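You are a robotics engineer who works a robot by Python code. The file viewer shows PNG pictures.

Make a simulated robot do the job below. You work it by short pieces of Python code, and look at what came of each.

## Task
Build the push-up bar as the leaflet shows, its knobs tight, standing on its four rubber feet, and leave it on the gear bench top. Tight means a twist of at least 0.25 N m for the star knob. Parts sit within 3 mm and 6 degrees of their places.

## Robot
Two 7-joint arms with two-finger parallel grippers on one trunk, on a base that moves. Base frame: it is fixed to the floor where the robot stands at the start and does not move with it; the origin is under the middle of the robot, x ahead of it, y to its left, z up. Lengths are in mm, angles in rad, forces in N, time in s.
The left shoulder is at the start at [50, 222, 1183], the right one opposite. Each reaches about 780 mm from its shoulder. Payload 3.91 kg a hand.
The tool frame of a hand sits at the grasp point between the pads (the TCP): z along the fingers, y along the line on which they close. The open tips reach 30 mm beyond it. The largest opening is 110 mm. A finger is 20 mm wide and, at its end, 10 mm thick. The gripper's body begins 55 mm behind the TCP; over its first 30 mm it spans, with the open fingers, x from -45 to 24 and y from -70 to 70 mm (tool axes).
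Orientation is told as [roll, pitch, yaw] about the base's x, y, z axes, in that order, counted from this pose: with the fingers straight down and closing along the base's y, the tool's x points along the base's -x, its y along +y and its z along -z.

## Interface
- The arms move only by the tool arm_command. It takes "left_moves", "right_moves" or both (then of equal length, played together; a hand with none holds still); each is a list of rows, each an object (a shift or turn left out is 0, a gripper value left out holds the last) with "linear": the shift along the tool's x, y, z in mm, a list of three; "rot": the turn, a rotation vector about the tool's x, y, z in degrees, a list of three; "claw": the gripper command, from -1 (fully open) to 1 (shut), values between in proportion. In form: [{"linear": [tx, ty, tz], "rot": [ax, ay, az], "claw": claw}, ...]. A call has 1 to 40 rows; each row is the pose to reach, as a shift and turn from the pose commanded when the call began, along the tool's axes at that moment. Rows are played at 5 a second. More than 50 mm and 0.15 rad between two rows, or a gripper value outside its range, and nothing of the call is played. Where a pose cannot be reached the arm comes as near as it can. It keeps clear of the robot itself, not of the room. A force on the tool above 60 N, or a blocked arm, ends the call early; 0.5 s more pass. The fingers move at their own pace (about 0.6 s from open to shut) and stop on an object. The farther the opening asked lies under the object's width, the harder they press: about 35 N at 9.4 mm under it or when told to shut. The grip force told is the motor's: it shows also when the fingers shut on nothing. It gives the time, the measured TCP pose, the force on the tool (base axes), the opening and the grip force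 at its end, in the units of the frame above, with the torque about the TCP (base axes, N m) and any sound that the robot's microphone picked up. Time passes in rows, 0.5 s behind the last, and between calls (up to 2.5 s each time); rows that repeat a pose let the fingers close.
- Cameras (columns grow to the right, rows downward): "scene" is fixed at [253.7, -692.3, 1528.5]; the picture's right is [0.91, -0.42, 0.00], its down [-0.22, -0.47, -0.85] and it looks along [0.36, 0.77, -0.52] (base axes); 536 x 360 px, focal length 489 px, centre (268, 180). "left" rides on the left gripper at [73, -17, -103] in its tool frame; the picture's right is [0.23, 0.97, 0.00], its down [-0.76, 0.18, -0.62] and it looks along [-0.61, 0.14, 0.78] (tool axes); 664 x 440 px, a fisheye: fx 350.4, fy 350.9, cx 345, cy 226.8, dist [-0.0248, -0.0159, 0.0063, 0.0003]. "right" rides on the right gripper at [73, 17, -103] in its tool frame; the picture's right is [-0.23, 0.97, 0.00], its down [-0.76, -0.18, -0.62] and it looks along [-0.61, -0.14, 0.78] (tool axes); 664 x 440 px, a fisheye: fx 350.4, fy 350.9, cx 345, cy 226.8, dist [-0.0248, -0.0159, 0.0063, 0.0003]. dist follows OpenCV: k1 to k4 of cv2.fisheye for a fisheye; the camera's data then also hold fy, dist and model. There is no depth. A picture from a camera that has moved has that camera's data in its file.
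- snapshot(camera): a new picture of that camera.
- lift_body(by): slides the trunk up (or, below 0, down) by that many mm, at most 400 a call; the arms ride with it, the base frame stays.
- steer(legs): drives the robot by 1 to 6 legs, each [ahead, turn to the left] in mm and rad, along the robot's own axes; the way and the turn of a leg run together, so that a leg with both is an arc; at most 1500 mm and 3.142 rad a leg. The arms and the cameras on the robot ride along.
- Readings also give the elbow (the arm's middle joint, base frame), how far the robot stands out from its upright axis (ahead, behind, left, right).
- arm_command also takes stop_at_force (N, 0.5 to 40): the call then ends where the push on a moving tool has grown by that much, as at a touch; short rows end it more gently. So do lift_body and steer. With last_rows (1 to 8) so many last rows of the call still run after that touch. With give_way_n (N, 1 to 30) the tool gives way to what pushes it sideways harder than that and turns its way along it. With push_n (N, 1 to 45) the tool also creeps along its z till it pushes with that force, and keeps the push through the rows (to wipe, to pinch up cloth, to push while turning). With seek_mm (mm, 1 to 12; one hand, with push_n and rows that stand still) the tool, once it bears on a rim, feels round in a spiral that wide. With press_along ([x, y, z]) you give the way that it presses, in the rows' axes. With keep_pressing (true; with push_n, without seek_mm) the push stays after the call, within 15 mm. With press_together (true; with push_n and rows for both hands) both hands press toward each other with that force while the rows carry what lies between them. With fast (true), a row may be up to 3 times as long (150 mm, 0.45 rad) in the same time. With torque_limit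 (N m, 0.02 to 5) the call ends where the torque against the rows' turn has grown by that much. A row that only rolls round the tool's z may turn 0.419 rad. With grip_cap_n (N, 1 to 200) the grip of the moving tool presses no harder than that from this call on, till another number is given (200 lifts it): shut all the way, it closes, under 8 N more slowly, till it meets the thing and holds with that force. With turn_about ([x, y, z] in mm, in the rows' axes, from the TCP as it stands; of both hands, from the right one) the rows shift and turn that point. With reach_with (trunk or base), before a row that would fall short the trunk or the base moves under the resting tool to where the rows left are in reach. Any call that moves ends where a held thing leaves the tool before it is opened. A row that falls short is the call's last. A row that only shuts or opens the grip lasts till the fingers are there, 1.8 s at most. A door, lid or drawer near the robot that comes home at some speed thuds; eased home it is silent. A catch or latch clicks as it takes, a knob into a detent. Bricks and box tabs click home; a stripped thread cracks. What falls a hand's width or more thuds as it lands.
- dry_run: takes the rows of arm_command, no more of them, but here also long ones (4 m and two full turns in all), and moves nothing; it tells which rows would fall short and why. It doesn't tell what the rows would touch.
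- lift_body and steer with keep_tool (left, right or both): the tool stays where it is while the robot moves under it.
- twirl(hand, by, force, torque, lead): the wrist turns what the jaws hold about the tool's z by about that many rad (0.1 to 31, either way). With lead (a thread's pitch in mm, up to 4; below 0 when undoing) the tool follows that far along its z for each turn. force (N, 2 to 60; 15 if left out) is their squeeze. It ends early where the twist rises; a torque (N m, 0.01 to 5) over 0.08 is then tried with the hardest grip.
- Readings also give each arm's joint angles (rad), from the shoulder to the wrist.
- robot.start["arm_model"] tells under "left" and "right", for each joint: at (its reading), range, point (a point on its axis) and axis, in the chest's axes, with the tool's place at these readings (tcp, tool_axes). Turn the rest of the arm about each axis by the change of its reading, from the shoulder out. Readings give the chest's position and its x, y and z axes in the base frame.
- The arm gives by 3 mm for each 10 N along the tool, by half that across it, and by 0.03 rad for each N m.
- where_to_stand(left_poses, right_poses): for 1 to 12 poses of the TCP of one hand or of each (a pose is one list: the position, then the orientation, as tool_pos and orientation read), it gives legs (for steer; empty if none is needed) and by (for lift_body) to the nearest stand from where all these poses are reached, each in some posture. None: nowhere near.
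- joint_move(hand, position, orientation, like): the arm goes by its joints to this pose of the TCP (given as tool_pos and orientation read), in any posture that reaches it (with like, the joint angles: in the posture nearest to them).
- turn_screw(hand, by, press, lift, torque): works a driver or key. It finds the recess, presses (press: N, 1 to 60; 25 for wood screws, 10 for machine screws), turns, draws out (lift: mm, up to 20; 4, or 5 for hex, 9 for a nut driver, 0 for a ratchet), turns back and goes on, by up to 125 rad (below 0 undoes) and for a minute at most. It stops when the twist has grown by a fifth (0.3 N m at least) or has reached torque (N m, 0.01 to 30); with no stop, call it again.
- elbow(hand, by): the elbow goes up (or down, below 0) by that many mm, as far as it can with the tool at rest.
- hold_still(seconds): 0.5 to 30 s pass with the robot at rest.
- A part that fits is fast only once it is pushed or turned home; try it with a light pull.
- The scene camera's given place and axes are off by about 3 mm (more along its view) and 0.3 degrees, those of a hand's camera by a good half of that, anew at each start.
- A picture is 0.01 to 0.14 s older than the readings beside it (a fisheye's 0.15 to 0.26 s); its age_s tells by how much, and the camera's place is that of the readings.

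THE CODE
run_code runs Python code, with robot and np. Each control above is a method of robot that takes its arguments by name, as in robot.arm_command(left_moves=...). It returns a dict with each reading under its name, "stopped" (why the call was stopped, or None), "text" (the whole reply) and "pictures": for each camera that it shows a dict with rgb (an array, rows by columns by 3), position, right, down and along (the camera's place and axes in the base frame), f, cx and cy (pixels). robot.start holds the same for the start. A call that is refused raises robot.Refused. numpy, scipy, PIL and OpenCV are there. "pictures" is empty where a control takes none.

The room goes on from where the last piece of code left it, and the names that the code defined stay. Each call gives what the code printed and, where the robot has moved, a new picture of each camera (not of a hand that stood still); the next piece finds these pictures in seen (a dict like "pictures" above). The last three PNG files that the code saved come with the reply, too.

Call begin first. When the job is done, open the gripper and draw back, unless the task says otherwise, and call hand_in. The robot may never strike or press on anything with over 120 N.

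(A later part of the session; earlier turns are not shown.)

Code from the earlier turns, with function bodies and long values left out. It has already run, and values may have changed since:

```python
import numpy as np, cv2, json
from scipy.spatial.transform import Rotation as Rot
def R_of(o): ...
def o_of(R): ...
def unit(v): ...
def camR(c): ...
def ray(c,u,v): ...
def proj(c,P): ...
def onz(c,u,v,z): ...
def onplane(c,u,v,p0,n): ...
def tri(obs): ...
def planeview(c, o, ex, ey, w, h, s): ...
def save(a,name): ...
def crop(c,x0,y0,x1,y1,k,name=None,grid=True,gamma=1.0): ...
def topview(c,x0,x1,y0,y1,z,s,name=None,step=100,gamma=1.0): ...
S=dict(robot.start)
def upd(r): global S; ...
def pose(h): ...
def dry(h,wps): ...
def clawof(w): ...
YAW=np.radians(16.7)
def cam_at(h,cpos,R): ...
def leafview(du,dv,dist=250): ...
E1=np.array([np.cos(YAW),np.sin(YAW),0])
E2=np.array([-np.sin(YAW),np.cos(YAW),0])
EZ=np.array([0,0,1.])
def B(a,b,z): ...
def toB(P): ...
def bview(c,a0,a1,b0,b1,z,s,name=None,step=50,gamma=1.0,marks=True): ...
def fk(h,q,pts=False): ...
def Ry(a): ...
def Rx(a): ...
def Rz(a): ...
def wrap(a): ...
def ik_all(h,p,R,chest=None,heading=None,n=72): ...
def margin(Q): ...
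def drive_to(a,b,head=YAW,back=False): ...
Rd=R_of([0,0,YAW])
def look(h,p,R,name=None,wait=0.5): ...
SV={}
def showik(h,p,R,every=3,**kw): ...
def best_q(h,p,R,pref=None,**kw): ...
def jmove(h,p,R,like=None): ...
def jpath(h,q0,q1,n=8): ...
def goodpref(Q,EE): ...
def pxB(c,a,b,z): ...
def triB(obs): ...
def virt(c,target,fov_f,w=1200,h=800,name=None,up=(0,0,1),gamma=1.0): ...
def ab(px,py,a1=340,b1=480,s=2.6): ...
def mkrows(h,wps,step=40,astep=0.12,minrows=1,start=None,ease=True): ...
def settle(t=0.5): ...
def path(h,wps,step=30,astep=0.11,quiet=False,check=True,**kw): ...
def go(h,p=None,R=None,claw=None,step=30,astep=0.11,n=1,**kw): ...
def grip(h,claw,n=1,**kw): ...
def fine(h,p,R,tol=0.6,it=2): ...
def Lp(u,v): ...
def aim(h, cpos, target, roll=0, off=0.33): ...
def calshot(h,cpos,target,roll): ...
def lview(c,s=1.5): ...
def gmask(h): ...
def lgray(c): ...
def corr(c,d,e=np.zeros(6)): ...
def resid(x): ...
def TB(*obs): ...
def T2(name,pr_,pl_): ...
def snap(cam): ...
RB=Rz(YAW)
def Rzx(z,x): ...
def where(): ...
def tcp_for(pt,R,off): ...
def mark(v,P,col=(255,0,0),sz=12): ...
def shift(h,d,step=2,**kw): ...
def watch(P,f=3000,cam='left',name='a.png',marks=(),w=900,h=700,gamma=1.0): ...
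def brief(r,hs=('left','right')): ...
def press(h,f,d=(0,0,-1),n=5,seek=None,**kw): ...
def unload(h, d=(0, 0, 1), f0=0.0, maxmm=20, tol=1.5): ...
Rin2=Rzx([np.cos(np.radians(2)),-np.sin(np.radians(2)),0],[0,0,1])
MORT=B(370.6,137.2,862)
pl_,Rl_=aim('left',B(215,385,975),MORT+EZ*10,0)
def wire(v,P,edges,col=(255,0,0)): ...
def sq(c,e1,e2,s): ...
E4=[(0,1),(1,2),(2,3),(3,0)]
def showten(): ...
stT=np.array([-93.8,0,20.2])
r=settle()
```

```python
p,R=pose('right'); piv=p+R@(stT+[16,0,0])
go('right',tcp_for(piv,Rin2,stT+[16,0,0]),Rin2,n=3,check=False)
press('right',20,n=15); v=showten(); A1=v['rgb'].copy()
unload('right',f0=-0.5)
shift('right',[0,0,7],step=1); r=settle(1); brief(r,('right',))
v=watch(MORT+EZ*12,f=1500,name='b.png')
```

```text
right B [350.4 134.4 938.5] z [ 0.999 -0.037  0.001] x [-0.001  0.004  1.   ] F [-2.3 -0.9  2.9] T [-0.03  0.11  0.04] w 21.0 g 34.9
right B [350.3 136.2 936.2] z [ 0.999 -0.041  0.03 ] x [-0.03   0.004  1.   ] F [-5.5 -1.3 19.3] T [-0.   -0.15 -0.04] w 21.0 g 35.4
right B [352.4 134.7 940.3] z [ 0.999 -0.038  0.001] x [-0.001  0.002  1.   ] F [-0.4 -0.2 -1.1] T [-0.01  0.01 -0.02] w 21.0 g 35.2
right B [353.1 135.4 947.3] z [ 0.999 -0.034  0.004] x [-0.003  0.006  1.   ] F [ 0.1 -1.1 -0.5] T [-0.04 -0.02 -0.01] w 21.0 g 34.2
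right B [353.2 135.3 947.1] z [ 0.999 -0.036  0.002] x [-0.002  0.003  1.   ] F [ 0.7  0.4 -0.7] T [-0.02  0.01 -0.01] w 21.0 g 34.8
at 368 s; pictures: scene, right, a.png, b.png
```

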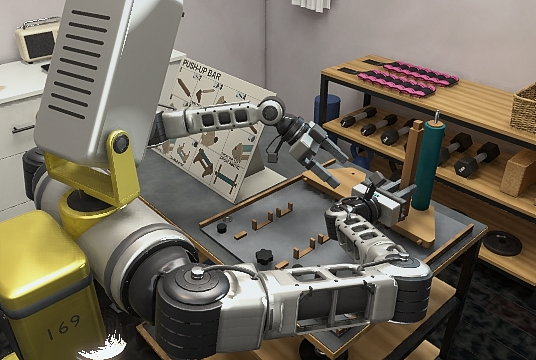

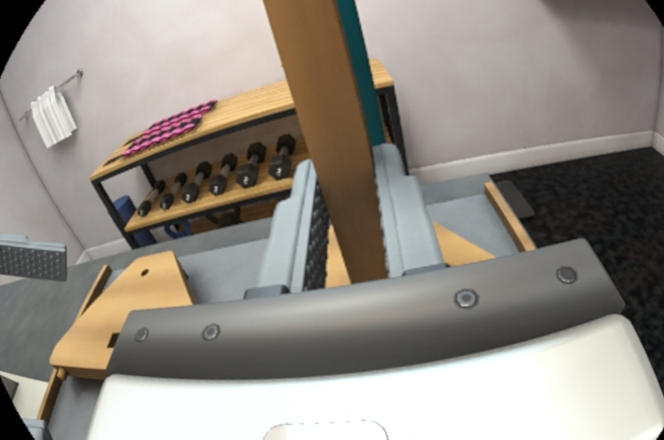

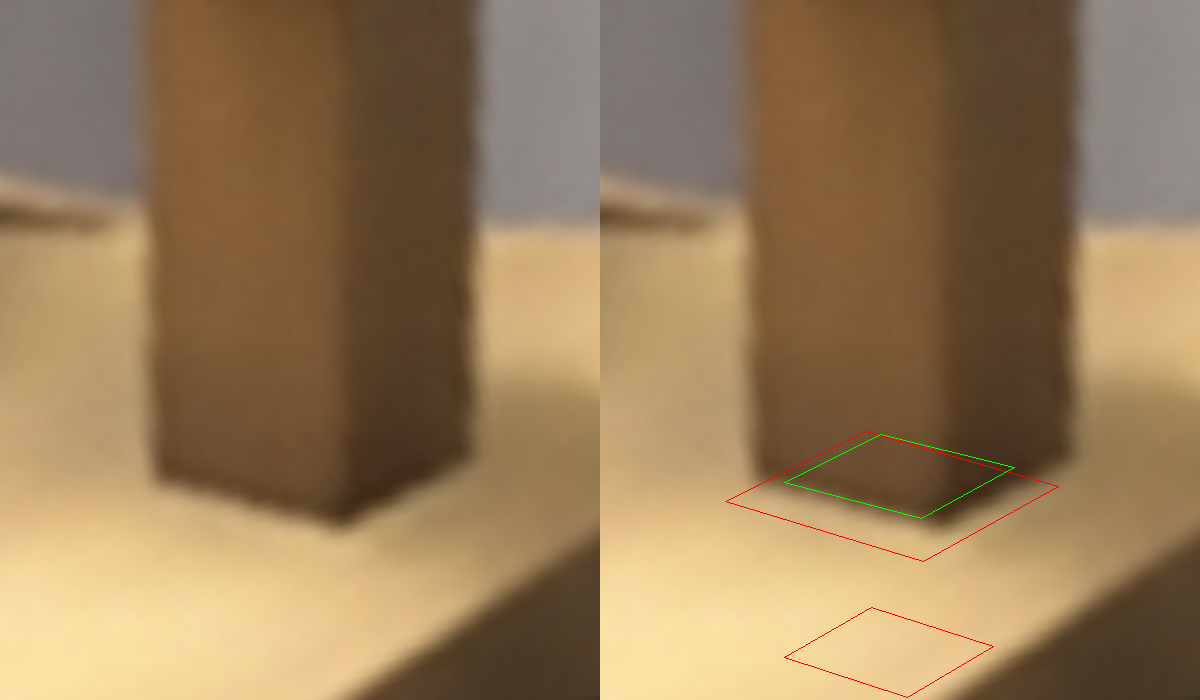

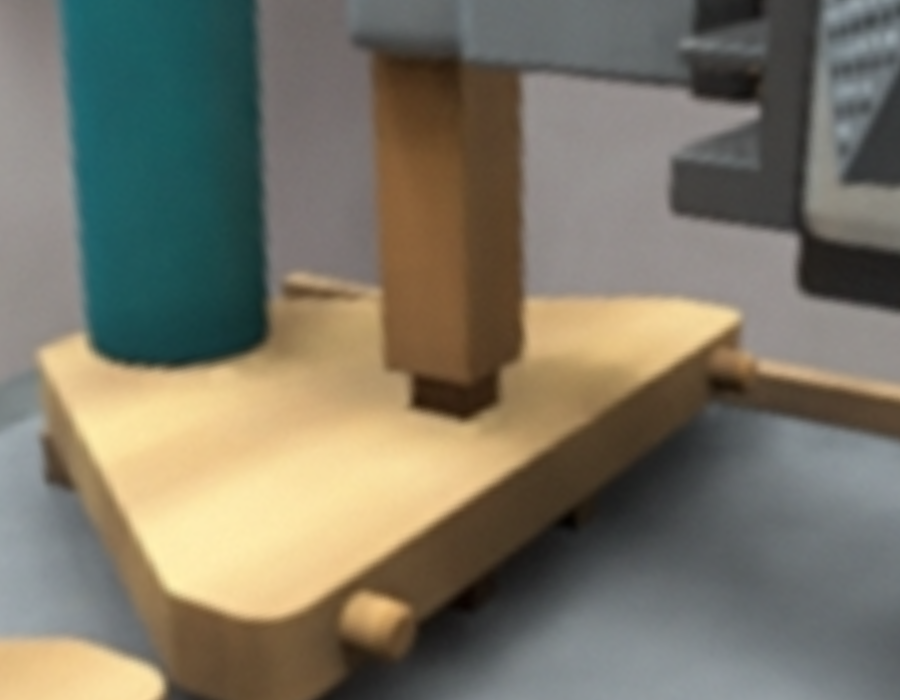

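```python
shift('right',[-1,0,-14],step=1,stop_at_force=4); r=settle(); brief(r,('right',))
grip('right',clawof(50))
p,R=pose('right'); go('right',p-R[:,2]*90+EZ*10,R,step=15)
v=watch(MORT+EZ*12,f=1500,name='b.png')
p,R=pose('left'); go('left',p+RB@np.array([-130,60,40]),R,quiet=True)
```

```text
right B [351.4 134.8 939.4] z [ 0.999 -0.038  0.005] x [-0.005  0.003  1.   ] F [0.9 0.2 0.4] T [-0.02 -0.13  0.01] w 21.0 g 35.2
   t 371.6 | stopped in row 13 (right hand): the force on the tool changed by as much as was asked; the commanded pose now lies on the row's line, as far along as the tool got
right B [351.4 134.8 939.4] z [ 0.999 -0.038  0.005] x [-0.005  0.003  1.   ] F [ 0.9 -0.5 -0.1] T [ 0.02 -0.15  0.01] w 21.0 g 34.8
right B [351.3 134.8 939.2] z [ 0.999 -0.035  0.006] x [-0.006  0.004  1.   ] F [ 0.6 -0.5 -0.8] T [ 0.01 -0.03  0.03] w 50.1 g 0.1
right B [262.1 138.  948.3] z [ 0.999 -0.039  0.006] x [-0.006  0.005  1.   ] F [-0.2 -0.9 -0.5] T [ 0.02  0.01 -0.01] w 50.1 g 0.0
at 378 s; pictures: scene, right, left, b.png
```

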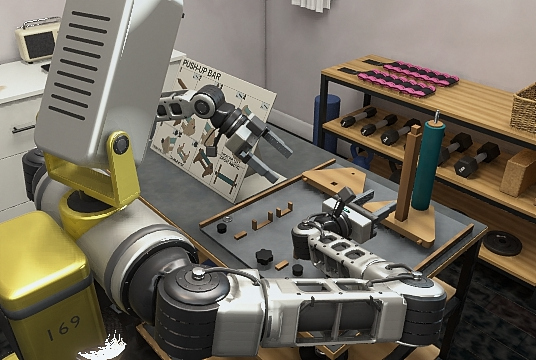

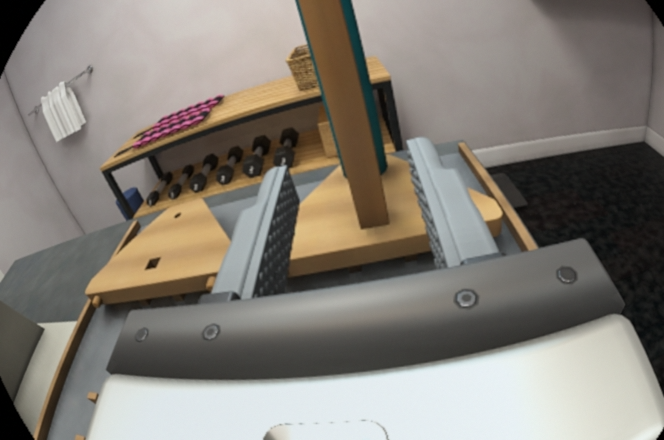

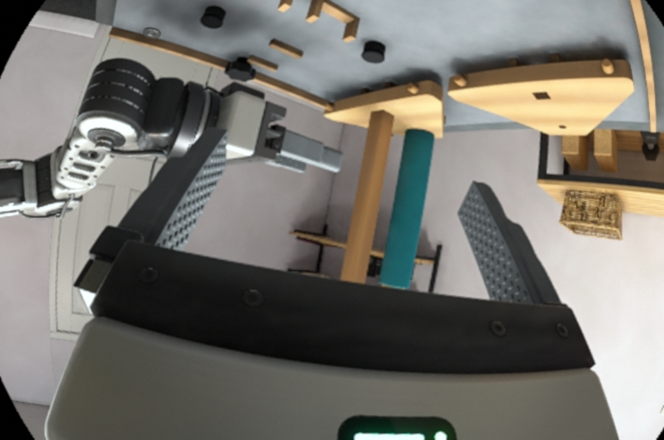

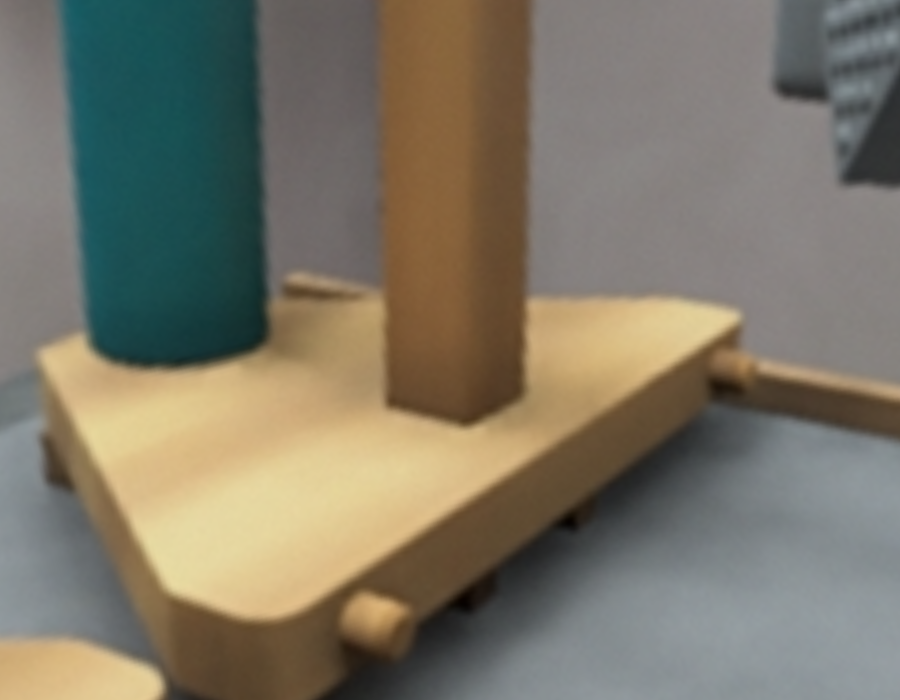

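```python
Rflat=Rzx([1,0,0],[0,-1,0])
go('right',B(220,90,1000),Rin2,quiet=True)
go('right',B(240,90,1010),Rflat,claw=-1); print(S['right_joint angles'])
pl_,Rl_=aim('left',B(130,400,1010),B(150,90,1000),0); print(toB(pl_))
go('left',pl_,Rl_); settle(1)
def toolview(c,h,xoff,name=None,s=4,z0=-260,z1=50,y1=110):
    p,R=pose(h); sg=np.sign(R[2,1]) if abs(R[2,1])>0.3 else 1
    a=np.ascontiguousarray(planeview(c,p+R@np.array([xoff,sg*y1,z1]),-R[:,2],-sg*R[:,1],z1-z0,2*y1,s))
    for z in range(z0+20-z0%20,z1,20):
        cv2.putText(a,str(z),(int((z1-z)*s)-12,14),0,0.4,(255,255,0),1)
        for y in range(-100,101,20): cv2.drawMarker(a,(int((z1-z)*s),int((y1-y)*s)),(255,0,0),cv2.MARKER_CROSS,5,1)
    for y in range(-100,101,20): cv2.putText(a,str(y),(2,int((y1-y)*s)+4),0,0.4,(255,255,0),1)
    if name: save(a,name)
    return a
c=snap('left'); toolview(c,'right',-10,'a.png')
grip('right',clawof(18)); c=snap('left'); toolview(c,'right',-40,'b.png');
```

```text
right B [ 240.3   91.2 1009.1] z [ 1.     0.005 -0.002] x [ 0.005 -1.     0.002] F [-0.5  0.5 -0.1] T [-0.02 -0.02  0.  ] w 109.7 g 0.0
[1.087, 0.819, -1.288, 2.11, -0.286, -1.237, -0.105]
[ 154.8  279.2 1041.8]
left B [ 158.4  279.7 1040.7] z [ 0.061 -0.931 -0.359] x [-0.022  0.358 -0.933] F [ 0.2  0.1 -1.2] T [ 0.01 -0.    0.05] w 110.1 g 0.0
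right B [ 240.2   91.2 1009.3] z [ 1.     0.005 -0.002] x [ 0.005 -1.     0.002] F [-0.  -1.1  0.3] T [-0.03  0.02  0.01] w 18.5 g 0.0
at 388 s; pictures: scene, right, left, a.png, b.png
```

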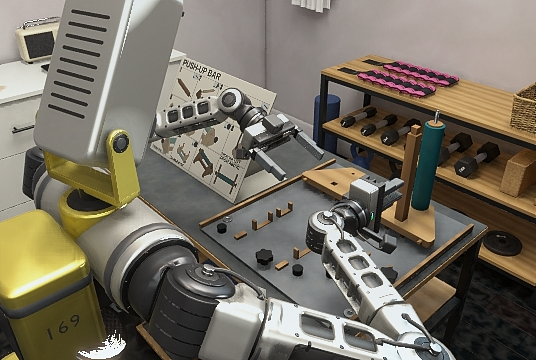

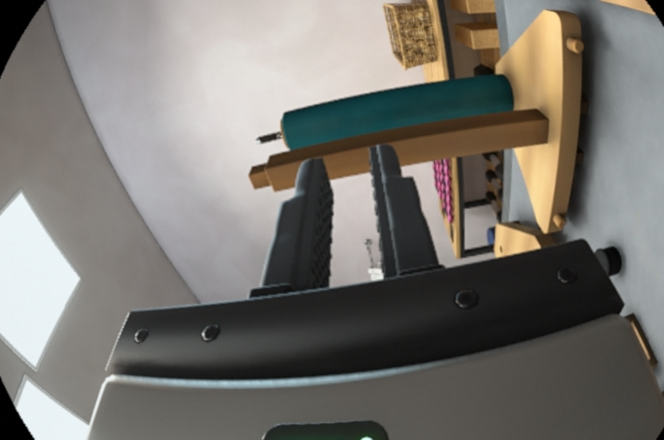

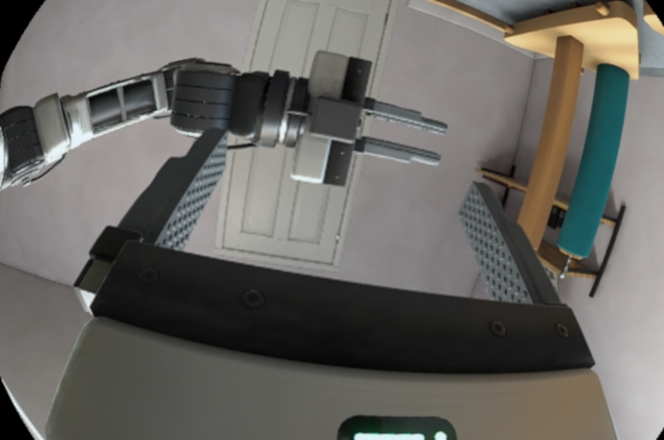

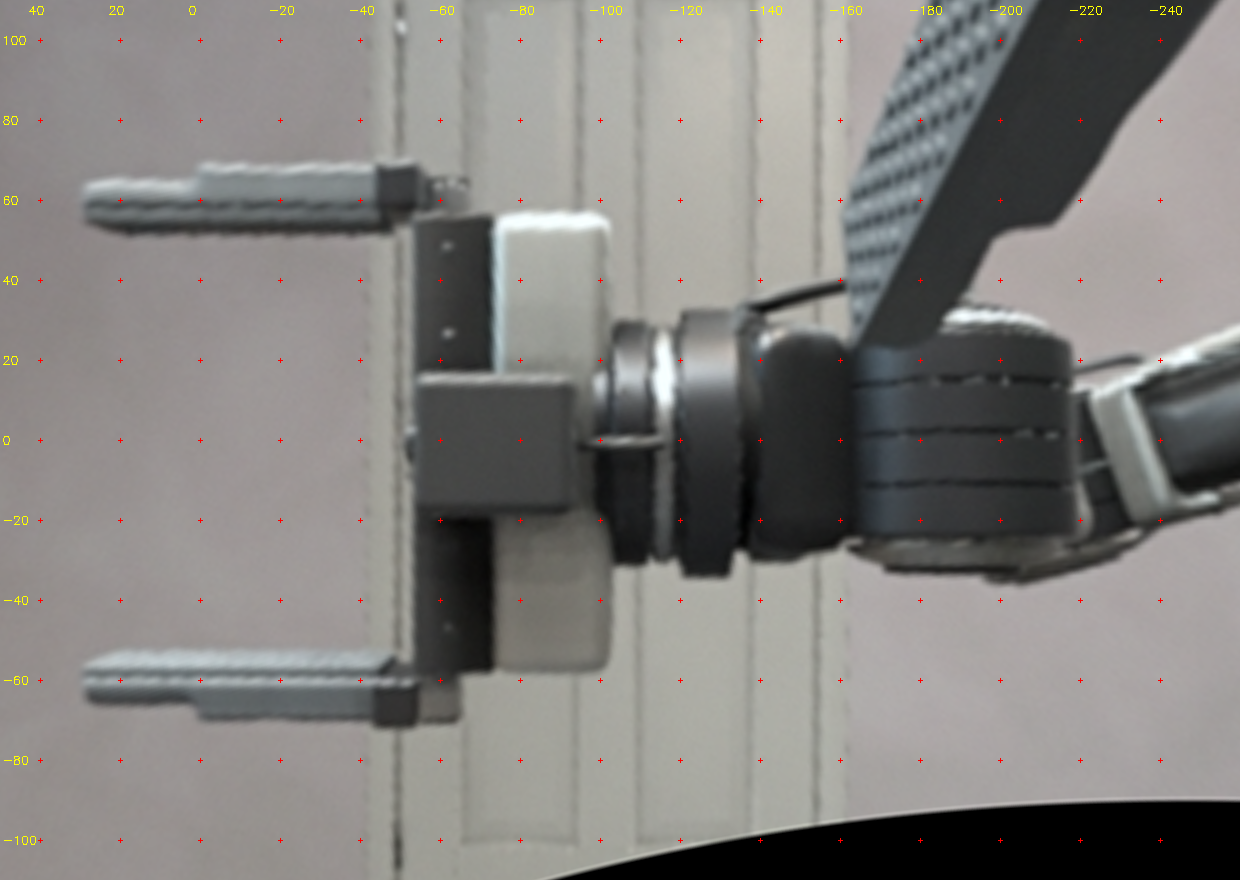

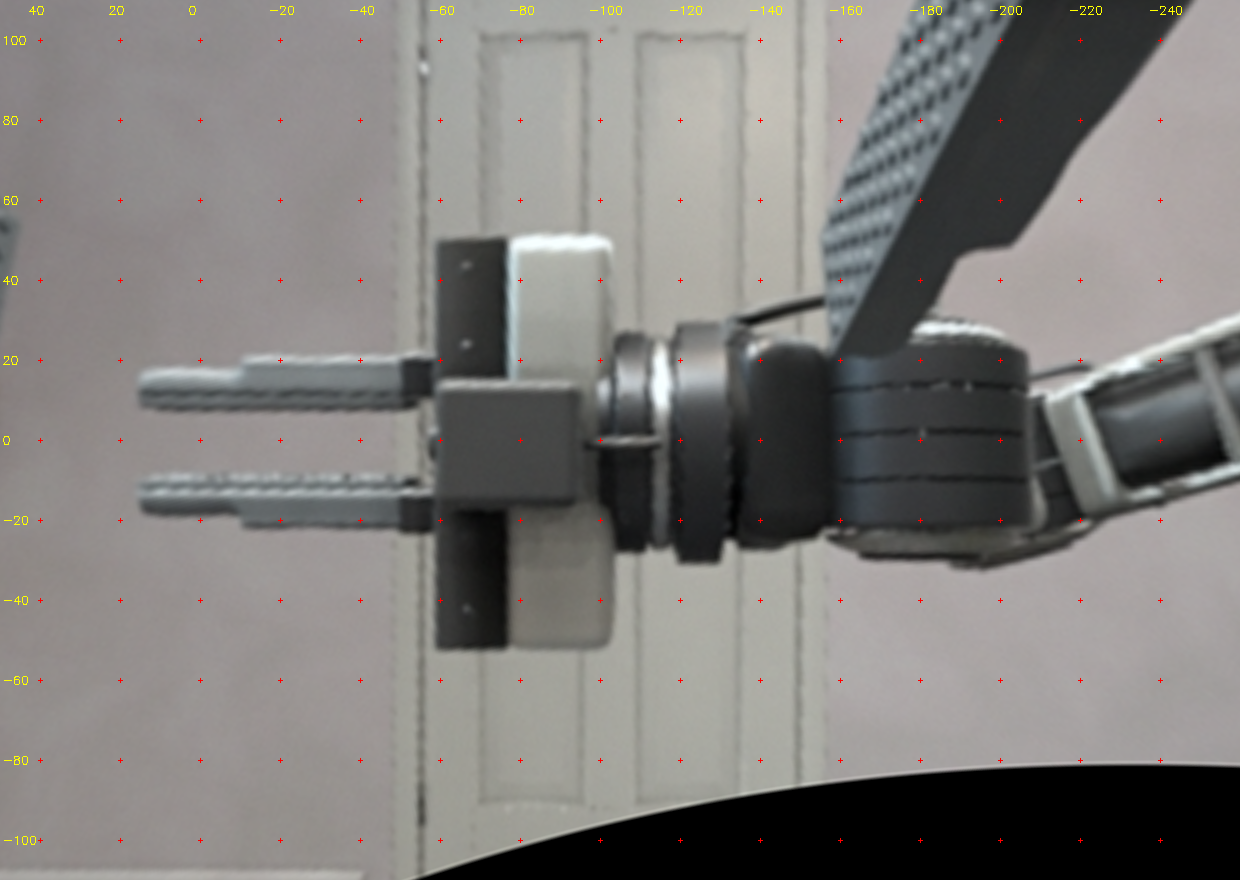

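```python
go('left',B(150,380,1050),R_of([0,-0.4,YAW-0.3]),quiet=True)
go('left',B(290,365,975),Rzx([0.3,0,-1],[-1,0,0]),quiet=True); settle(1)
c=snap('left'); SV['p2']=c; print(toB(c['position']))
bview(c,310,490,230,455,861.5,5,'a.png',step=20)
go('left',B(100,450,1050),R_of([0,-0.3,YAW]),quiet=True); go('left',B(20,600,1050),Rd,quiet=True)
def Rscoop(th): return Rzx([np.cos(th),0,-np.sin(th)],[0,-1,0])
R=Rscoop(np.radians(12)); print(RB.T@R)
sg=-np.sign(R[2,1]); LT=np.array([0,65*sg,30.])  # outer corner of the lower fingertip, open
p=tcp_for(B(290,341,880),R,LT); print(toB(p))
go('right',B(240,200,1000),R,claw=-1,quiet=True); go('right',p,R); settle(1)
print(S['right_joint angles'],toB(S['right_elbow']))
c=snap('right'); SV['sc0']=c
virt(c,B(345,341,840),1500,1200,600,'b.png');
```

```text
[ 189.6  343.1 1052. ]
[[ 0.         -0.20791169  0.9781476 ]
 [-1.         -0.         -0.        ]
 [ 0.         -0.9781476  -0.20791169]]
[274.2 341.  949.8]
right B [273.1 338.1 952.9] z [ 0.978  0.001 -0.209] x [ 0.002 -1.     0.001] F [ 0.9  0.1 -0.4] T [-0.02 -0.01  0.06] w 109.8 g 0.1
[1.171, -0.035, -1.4, 1.395, -0.195, -1.407, -0.138] [ 15.3  57.5 971.2]
at 404 s; pictures: scene, right, left, a.png, b.png
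```

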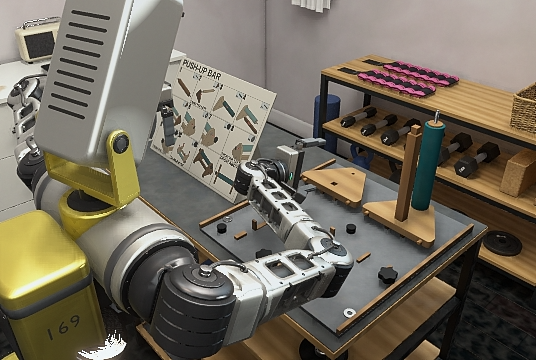

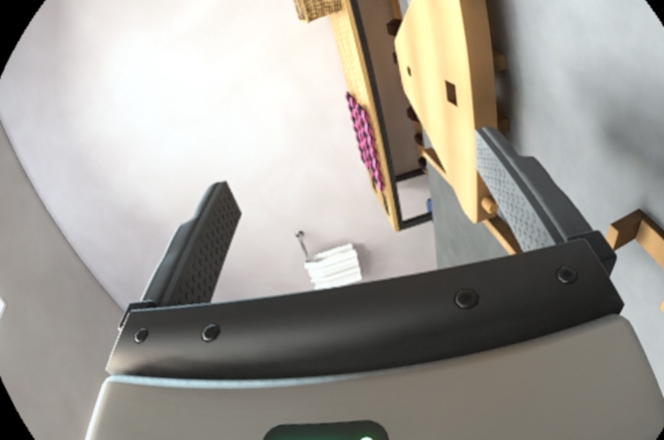

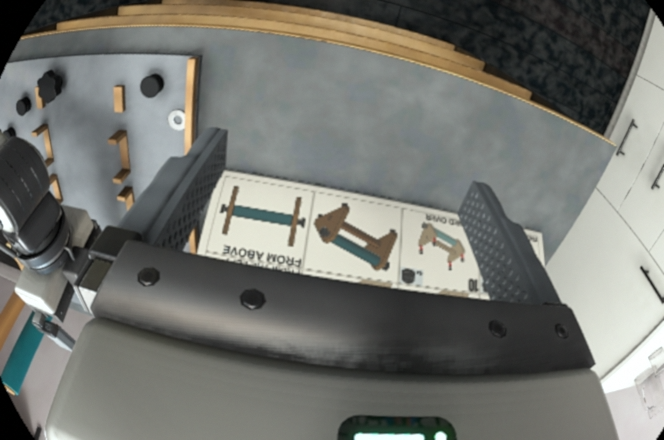

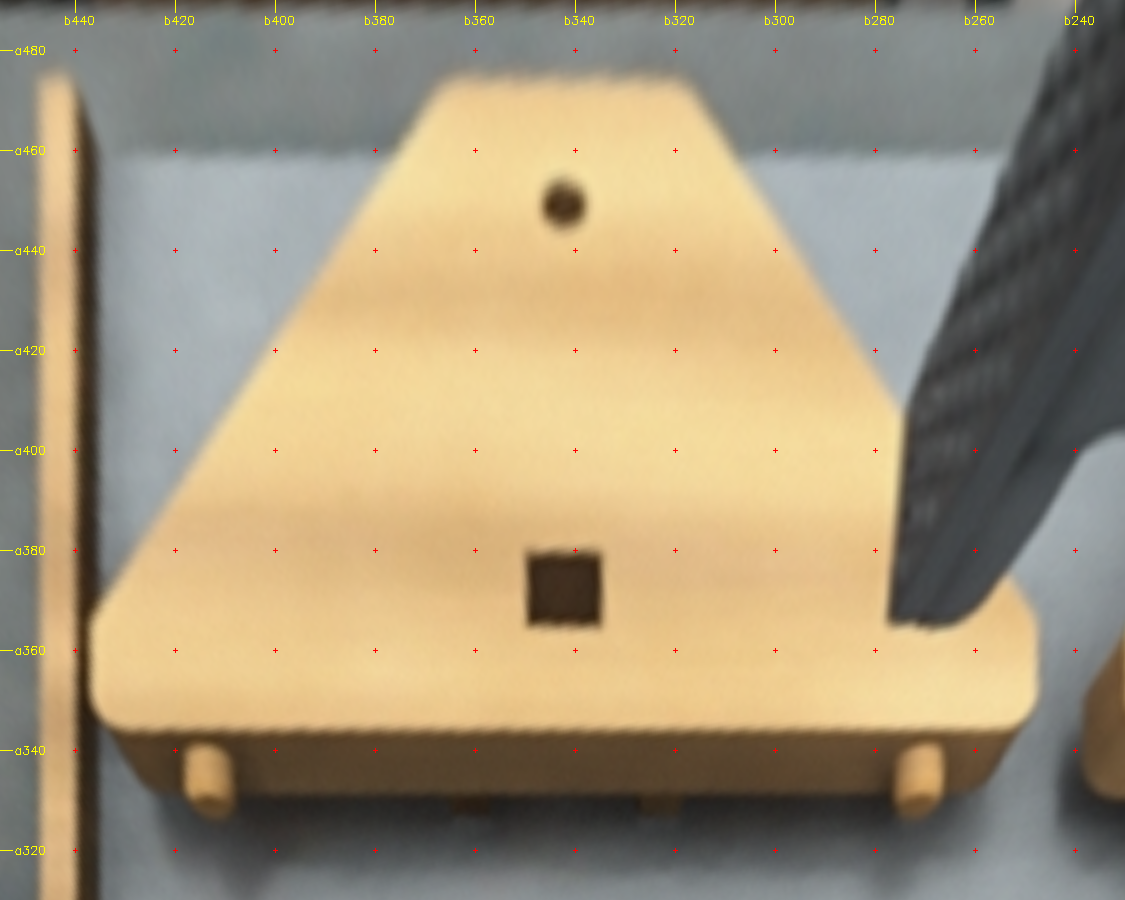

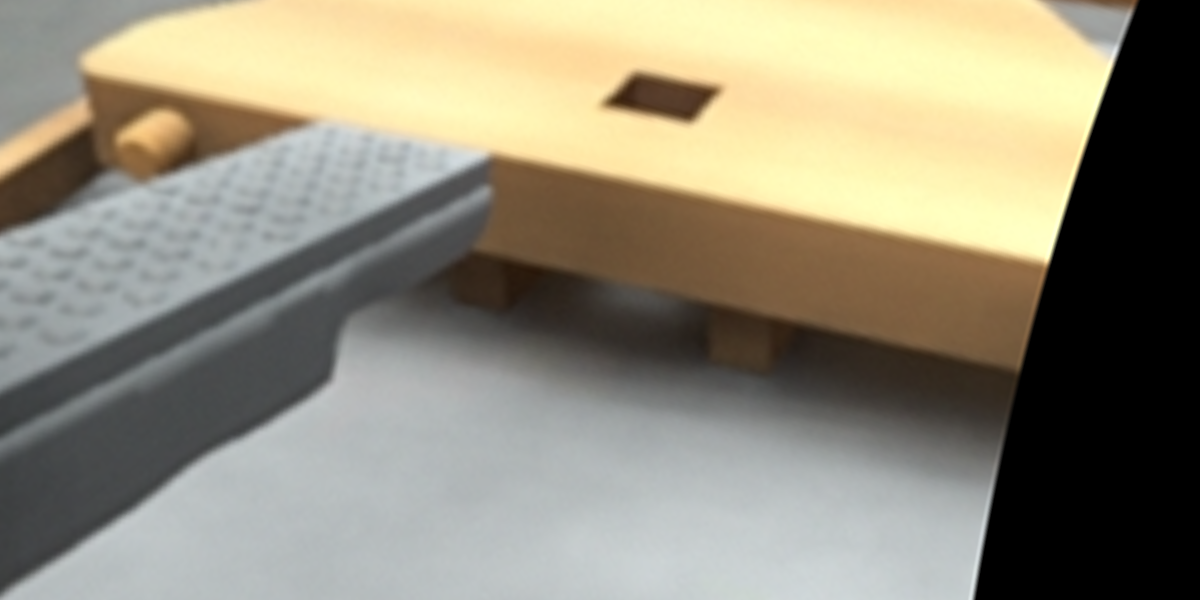

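```python
r=upd(robot.elbow(hand='right',by=70)); print(S['right_joint angles'],toB(S['right_elbow']))
Rsc=Rscoop(np.radians(12))
go('right',tcp_for(B(332,342,845),Rsc,LT),Rsc,step=12,quiet=True); fine('right',tcp_for(B(334,342,840),Rsc,LT),Rsc)
shift('right',[0,0,-16],step=1,stop_at_force=2.5); r=settle(); brief(r,('right',))
p,R=pose('right'); print('tip',toB(p+R@LT),toB(S['right_elbow']))
def tipview(name='a.png'):
    c=snap('right'); v=virt(c,B(350,342,842),1700,1200,600); p,R=pose('right')
    save(v['rgb'],name); return v
v=tipview()
```

```text
[1.431, -0.033, -1.712, 1.391, 0.075, -1.421, 0.134] [  35.4   59.6 1039. ]
right at [317.3 342.1 906.6] err [-0.9  0.1 -3.2] [-0.002 -0.007  0.005]
right B [317.8 341.1 898.9] z [ 0.98   0.001 -0.201] x [ 0.002 -1.     0.004] F [-0.1 -0.3  0.2] T [ 0.03 -0.03 -0.04] w 109.7 g 0.1
   t 412.8 | stopped in row 13 (right hand): the force on the tool changed by as much as was asked; the commanded pose now lies on the row's line, as far along as the tool got
right B [317.8 341.  898.9] z [ 0.98   0.001 -0.201] x [ 0.002 -1.     0.004] F [ 0.1 -0.7  0.7] T [-0.01 -0.06  0.01] w 109.7 g 0.0
tip [334.1 340.7 829.2] [  25.5   83.9 1009.2]
at 413 s; pictures: scene, right, a.png
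```

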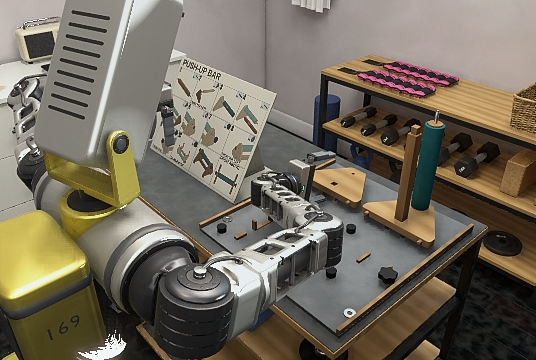

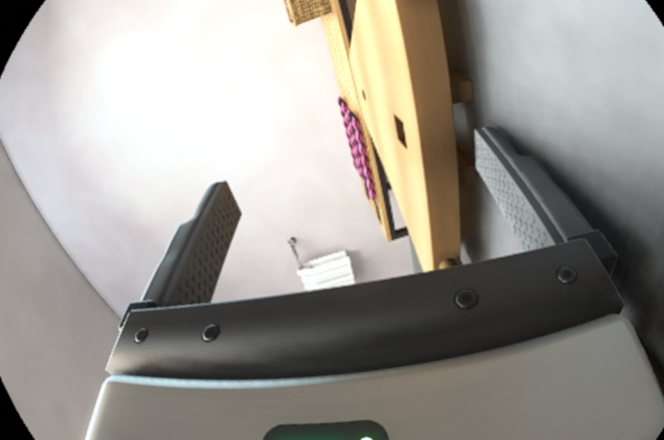

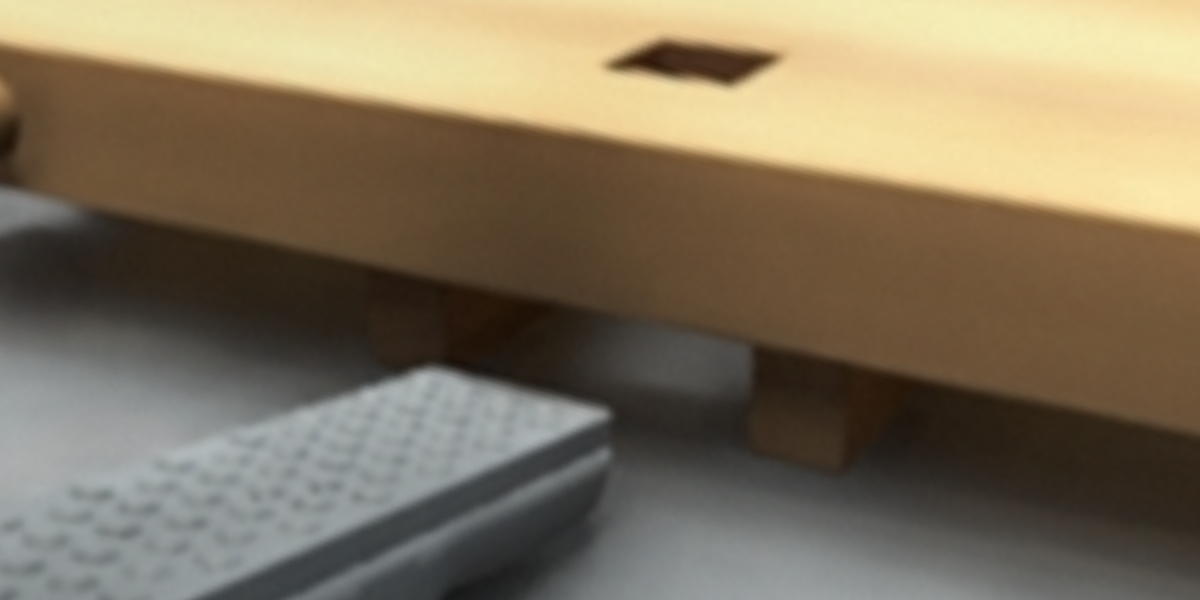

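```python
PT=np.array([0,55*sg,30.])
shift('right',[12,0.5,0],step=1.5,stop_at_force=4); r=settle(); p,R=pose('right'); print('pad tip',toB(p+R@PT))
shift('right',[10,0.3,0],step=1.5,stop_at_force=4); r=settle(); brief(r,('right',)); p,R=pose('right'); print('pad tip',toB(p+R@PT))
v=tipview(); 
for P in (B(344,342,861.5),B(344,342,843.5),B(372.2,342,861.5),p+R@(PT+[10,0,0]),p+R@(PT+[10,0,-15])): mark(v,P)
save(v['rgb'],'a.png')
```

```text
right B [328.9 343.2 897.9] z [ 0.979  0.    -0.202] x [ 0.001 -1.     0.003] F [-0.2 -1.1  1.4] T [-0.02 -0.01  0.01] w 109.6 g 0.1
pad tip [347. 343. 838.]
right B [335.1 343.3 898.5] z [ 0.979  0.002 -0.202] x [ 0.003 -1.     0.004] F [ 0.7 -0.4  1.3] T [ 0.01 -0.06  0.02] w 109.9 g 0.2
   t 417.4 | stopped in row 5 (right hand): the force on the tool changed by as much as was asked; the commanded pose now lies on the row's line, as far along as the tool got
right B [335.  343.3 898.5] z [ 0.98   0.001 -0.201] x [ 0.002 -1.     0.003] F [ 0.2 -0.5  0.7] T [ 0.   -0.06 -0.02] w 109.9 g 0.2
pad tip [353.3 343.2 838.6]
at 418 s; pictures: scene, right, a.png
```

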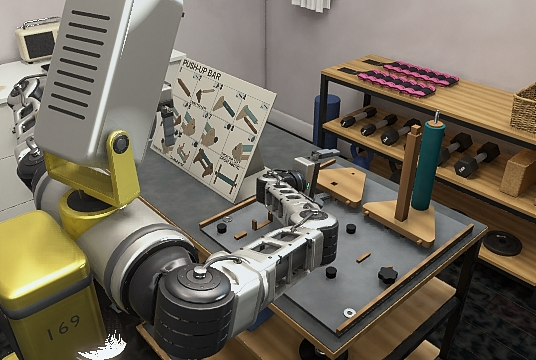

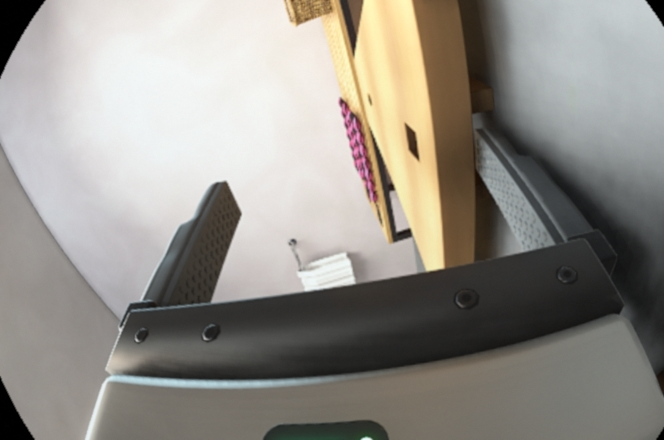

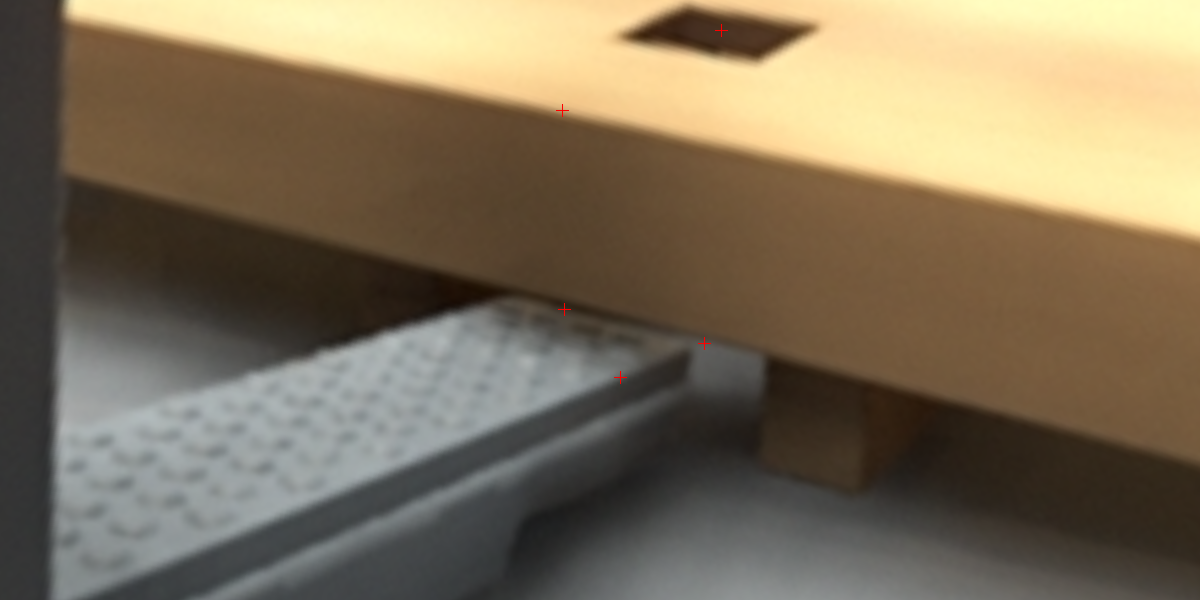

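```python
shift('right',[2,0,1.2],step=1); shift('right',[6,-0.5,0],step=1.5,stop_at_force=5); r=settle(); brief(r,('right',)); p,R=pose('right'); print('pad tip',toB(p+R@PT))
v=tipview(); 
for P in (B(344,342,861.5),B(344,342,843.5),B(372.2,342,861.5),p+R@(PT+[10,0,0]),p+R@(PT+[10,0,-15])): mark(v,P)
save(v['rgb'],'a.png')
```

```text
right B [336.2 344.1 899. ] z [ 0.979  0.001 -0.202] x [ 0.002 -1.     0.003] F [ 0.6  0.5 -0.7] T [-0.01  0.02  0.01] w 110.0 g 0.0
right B [341.3 342.9 899.7] z [ 0.979  0.001 -0.202] x [ 0.002 -1.     0.003] F [-0.1 -0.4 -0.4] T [0.02 0.03 0.03] w 110.0 g 0.0
right B [341.1 342.9 899.6] z [ 0.979  0.004 -0.202] x [ 0.005 -1.     0.003] F [-0.3  0.2 -0.1] T [-0.   -0.01  0.05] w 110.0 g 0.0
pad tip [359.4 342.8 839.7]
at 421 s; pictures: scene, right, a.png
```

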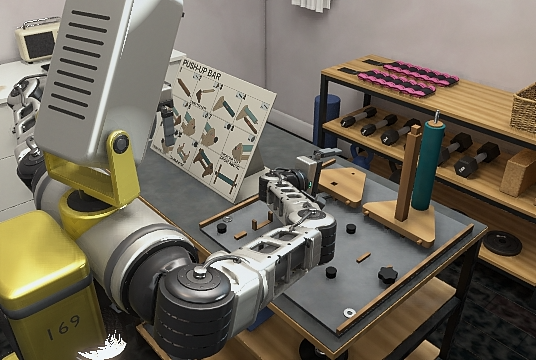

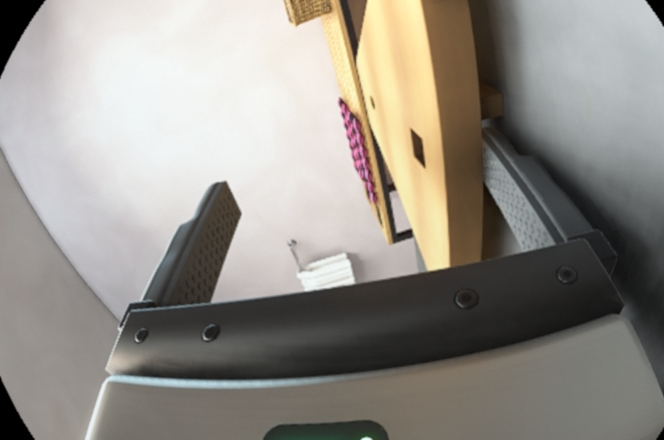

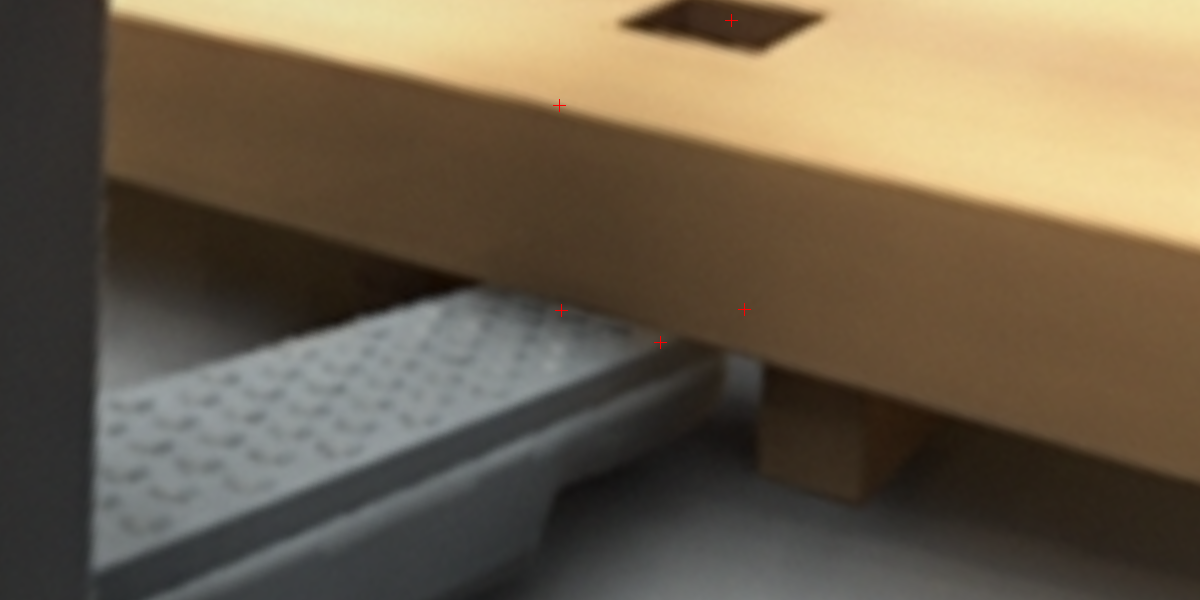

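```python
p0,Rb=pose('right'); th0=np.arcsin(-Rb[2,2]); Q0=p0+Rb@np.array([0,55*sg,13.])
piv=B(470,342,843.5); E0=B(344,342,843.5); print(toB(Q0))
rows=[]; N=21
for i in range(1,N+1):
    s_=i/N; ph=np.radians(17)*s_; th=th0+(np.radians(17)-th0)*s_; w=110+(21-110)*s_
    E=piv+126*(-np.cos(ph)*E1+np.sin(ph)*EZ); E=E+(Q0-E0)*(1-min(1,3*s_))+E2*((Q0-E0)@E2)*min(1,3*s_)
    R=Rscoop(th); p=E-R@np.array([0,w/2*sg,13.])
    rows.append({'linear':[float(x) for x in Rb.T@(p-p0)],'rot':[float(x) for x in np.degrees(Rot.from_matrix(Rb.T@R).as_rotvec())],'claw':clawof(w)})
print(rows[0],rows[-1])
r=upd(robot.arm_command(right_moves=rows)); brief(r,('right',))
c=snap('right'); virt(c,B(360,342,880),1100,1200,700,'a.png');
```

```text
[342.7 342.8 843.1]
{'linear': [0.16123940225563244, 0.22489616210428662, 0.05179208909121287], 'rot': [-0.25384735291528226, 0.23032529244686947, 0.2237318563357475], 'claw': -0.922943722943723} {'linear': [0.14095432081966547, 5.50810589428318, 0.12581266287554066], 'rot': [-5.3237234880779445, 0.22028358846691135, 0.2337838062459573], 'claw': 0.6181818181818182}
right B [341.3 342.8 894.4] z [ 0.955 -0.006 -0.295] x [-0.006 -1.     0.   ] F [-1.   0.3 -0.9] T [-0.02  0.01 -0.01] w 20.5 g 0.4
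at 425 s; pictures: scene, right, a.png
```

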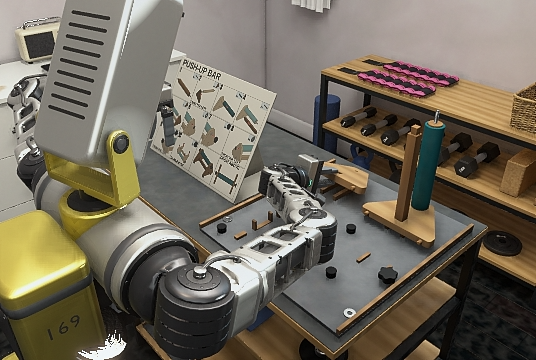

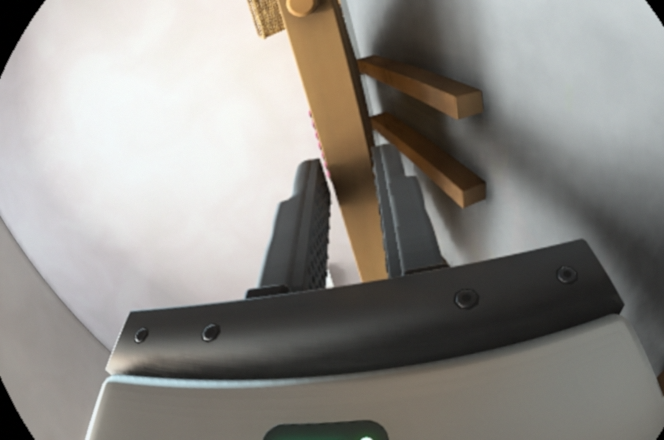

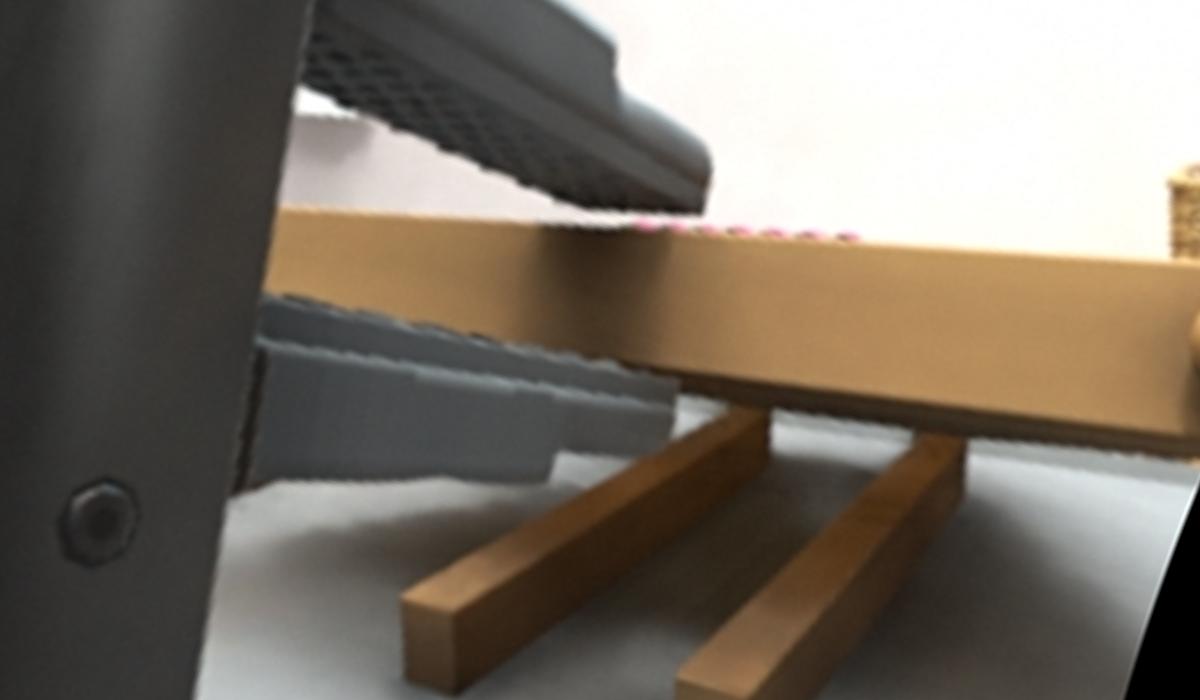

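```python
grip('right',1); c0=snap('right')
shift('right',[0,0,30],step=2); r=settle(1.5); brief(r,('right',))
c=snap('right')
save(np.hstack([crop(c0,260,0,440,290,3),crop(c,260,0,440,290,3)]),'a.png')
```

```text
right B [341.5 342.6 893.9] z [ 0.955 -0.006 -0.297] x [-0.006 -1.     0.   ] F [-0.4 -0.4  0.7] T [-0.02  0.04  0.  ] w 17.7 g 35.2
right B [340.1 342.1 924.1] z [ 0.957 -0.006 -0.291] x [-0.006 -1.     0.001] F [ 0.4 -0.7 -1.3] T [-0.02  0.1   0.  ] w 17.8 g 34.5
right B [339.9 342.3 923.9] z [ 0.956 -0.006 -0.292] x [-0.006 -1.    -0.001] F [ 0.8 -0.1 -1.2] T [-0.02  0.13  0.01] w 17.8 g 34.6
at 431 s; pictures: scene, right, a.png
```

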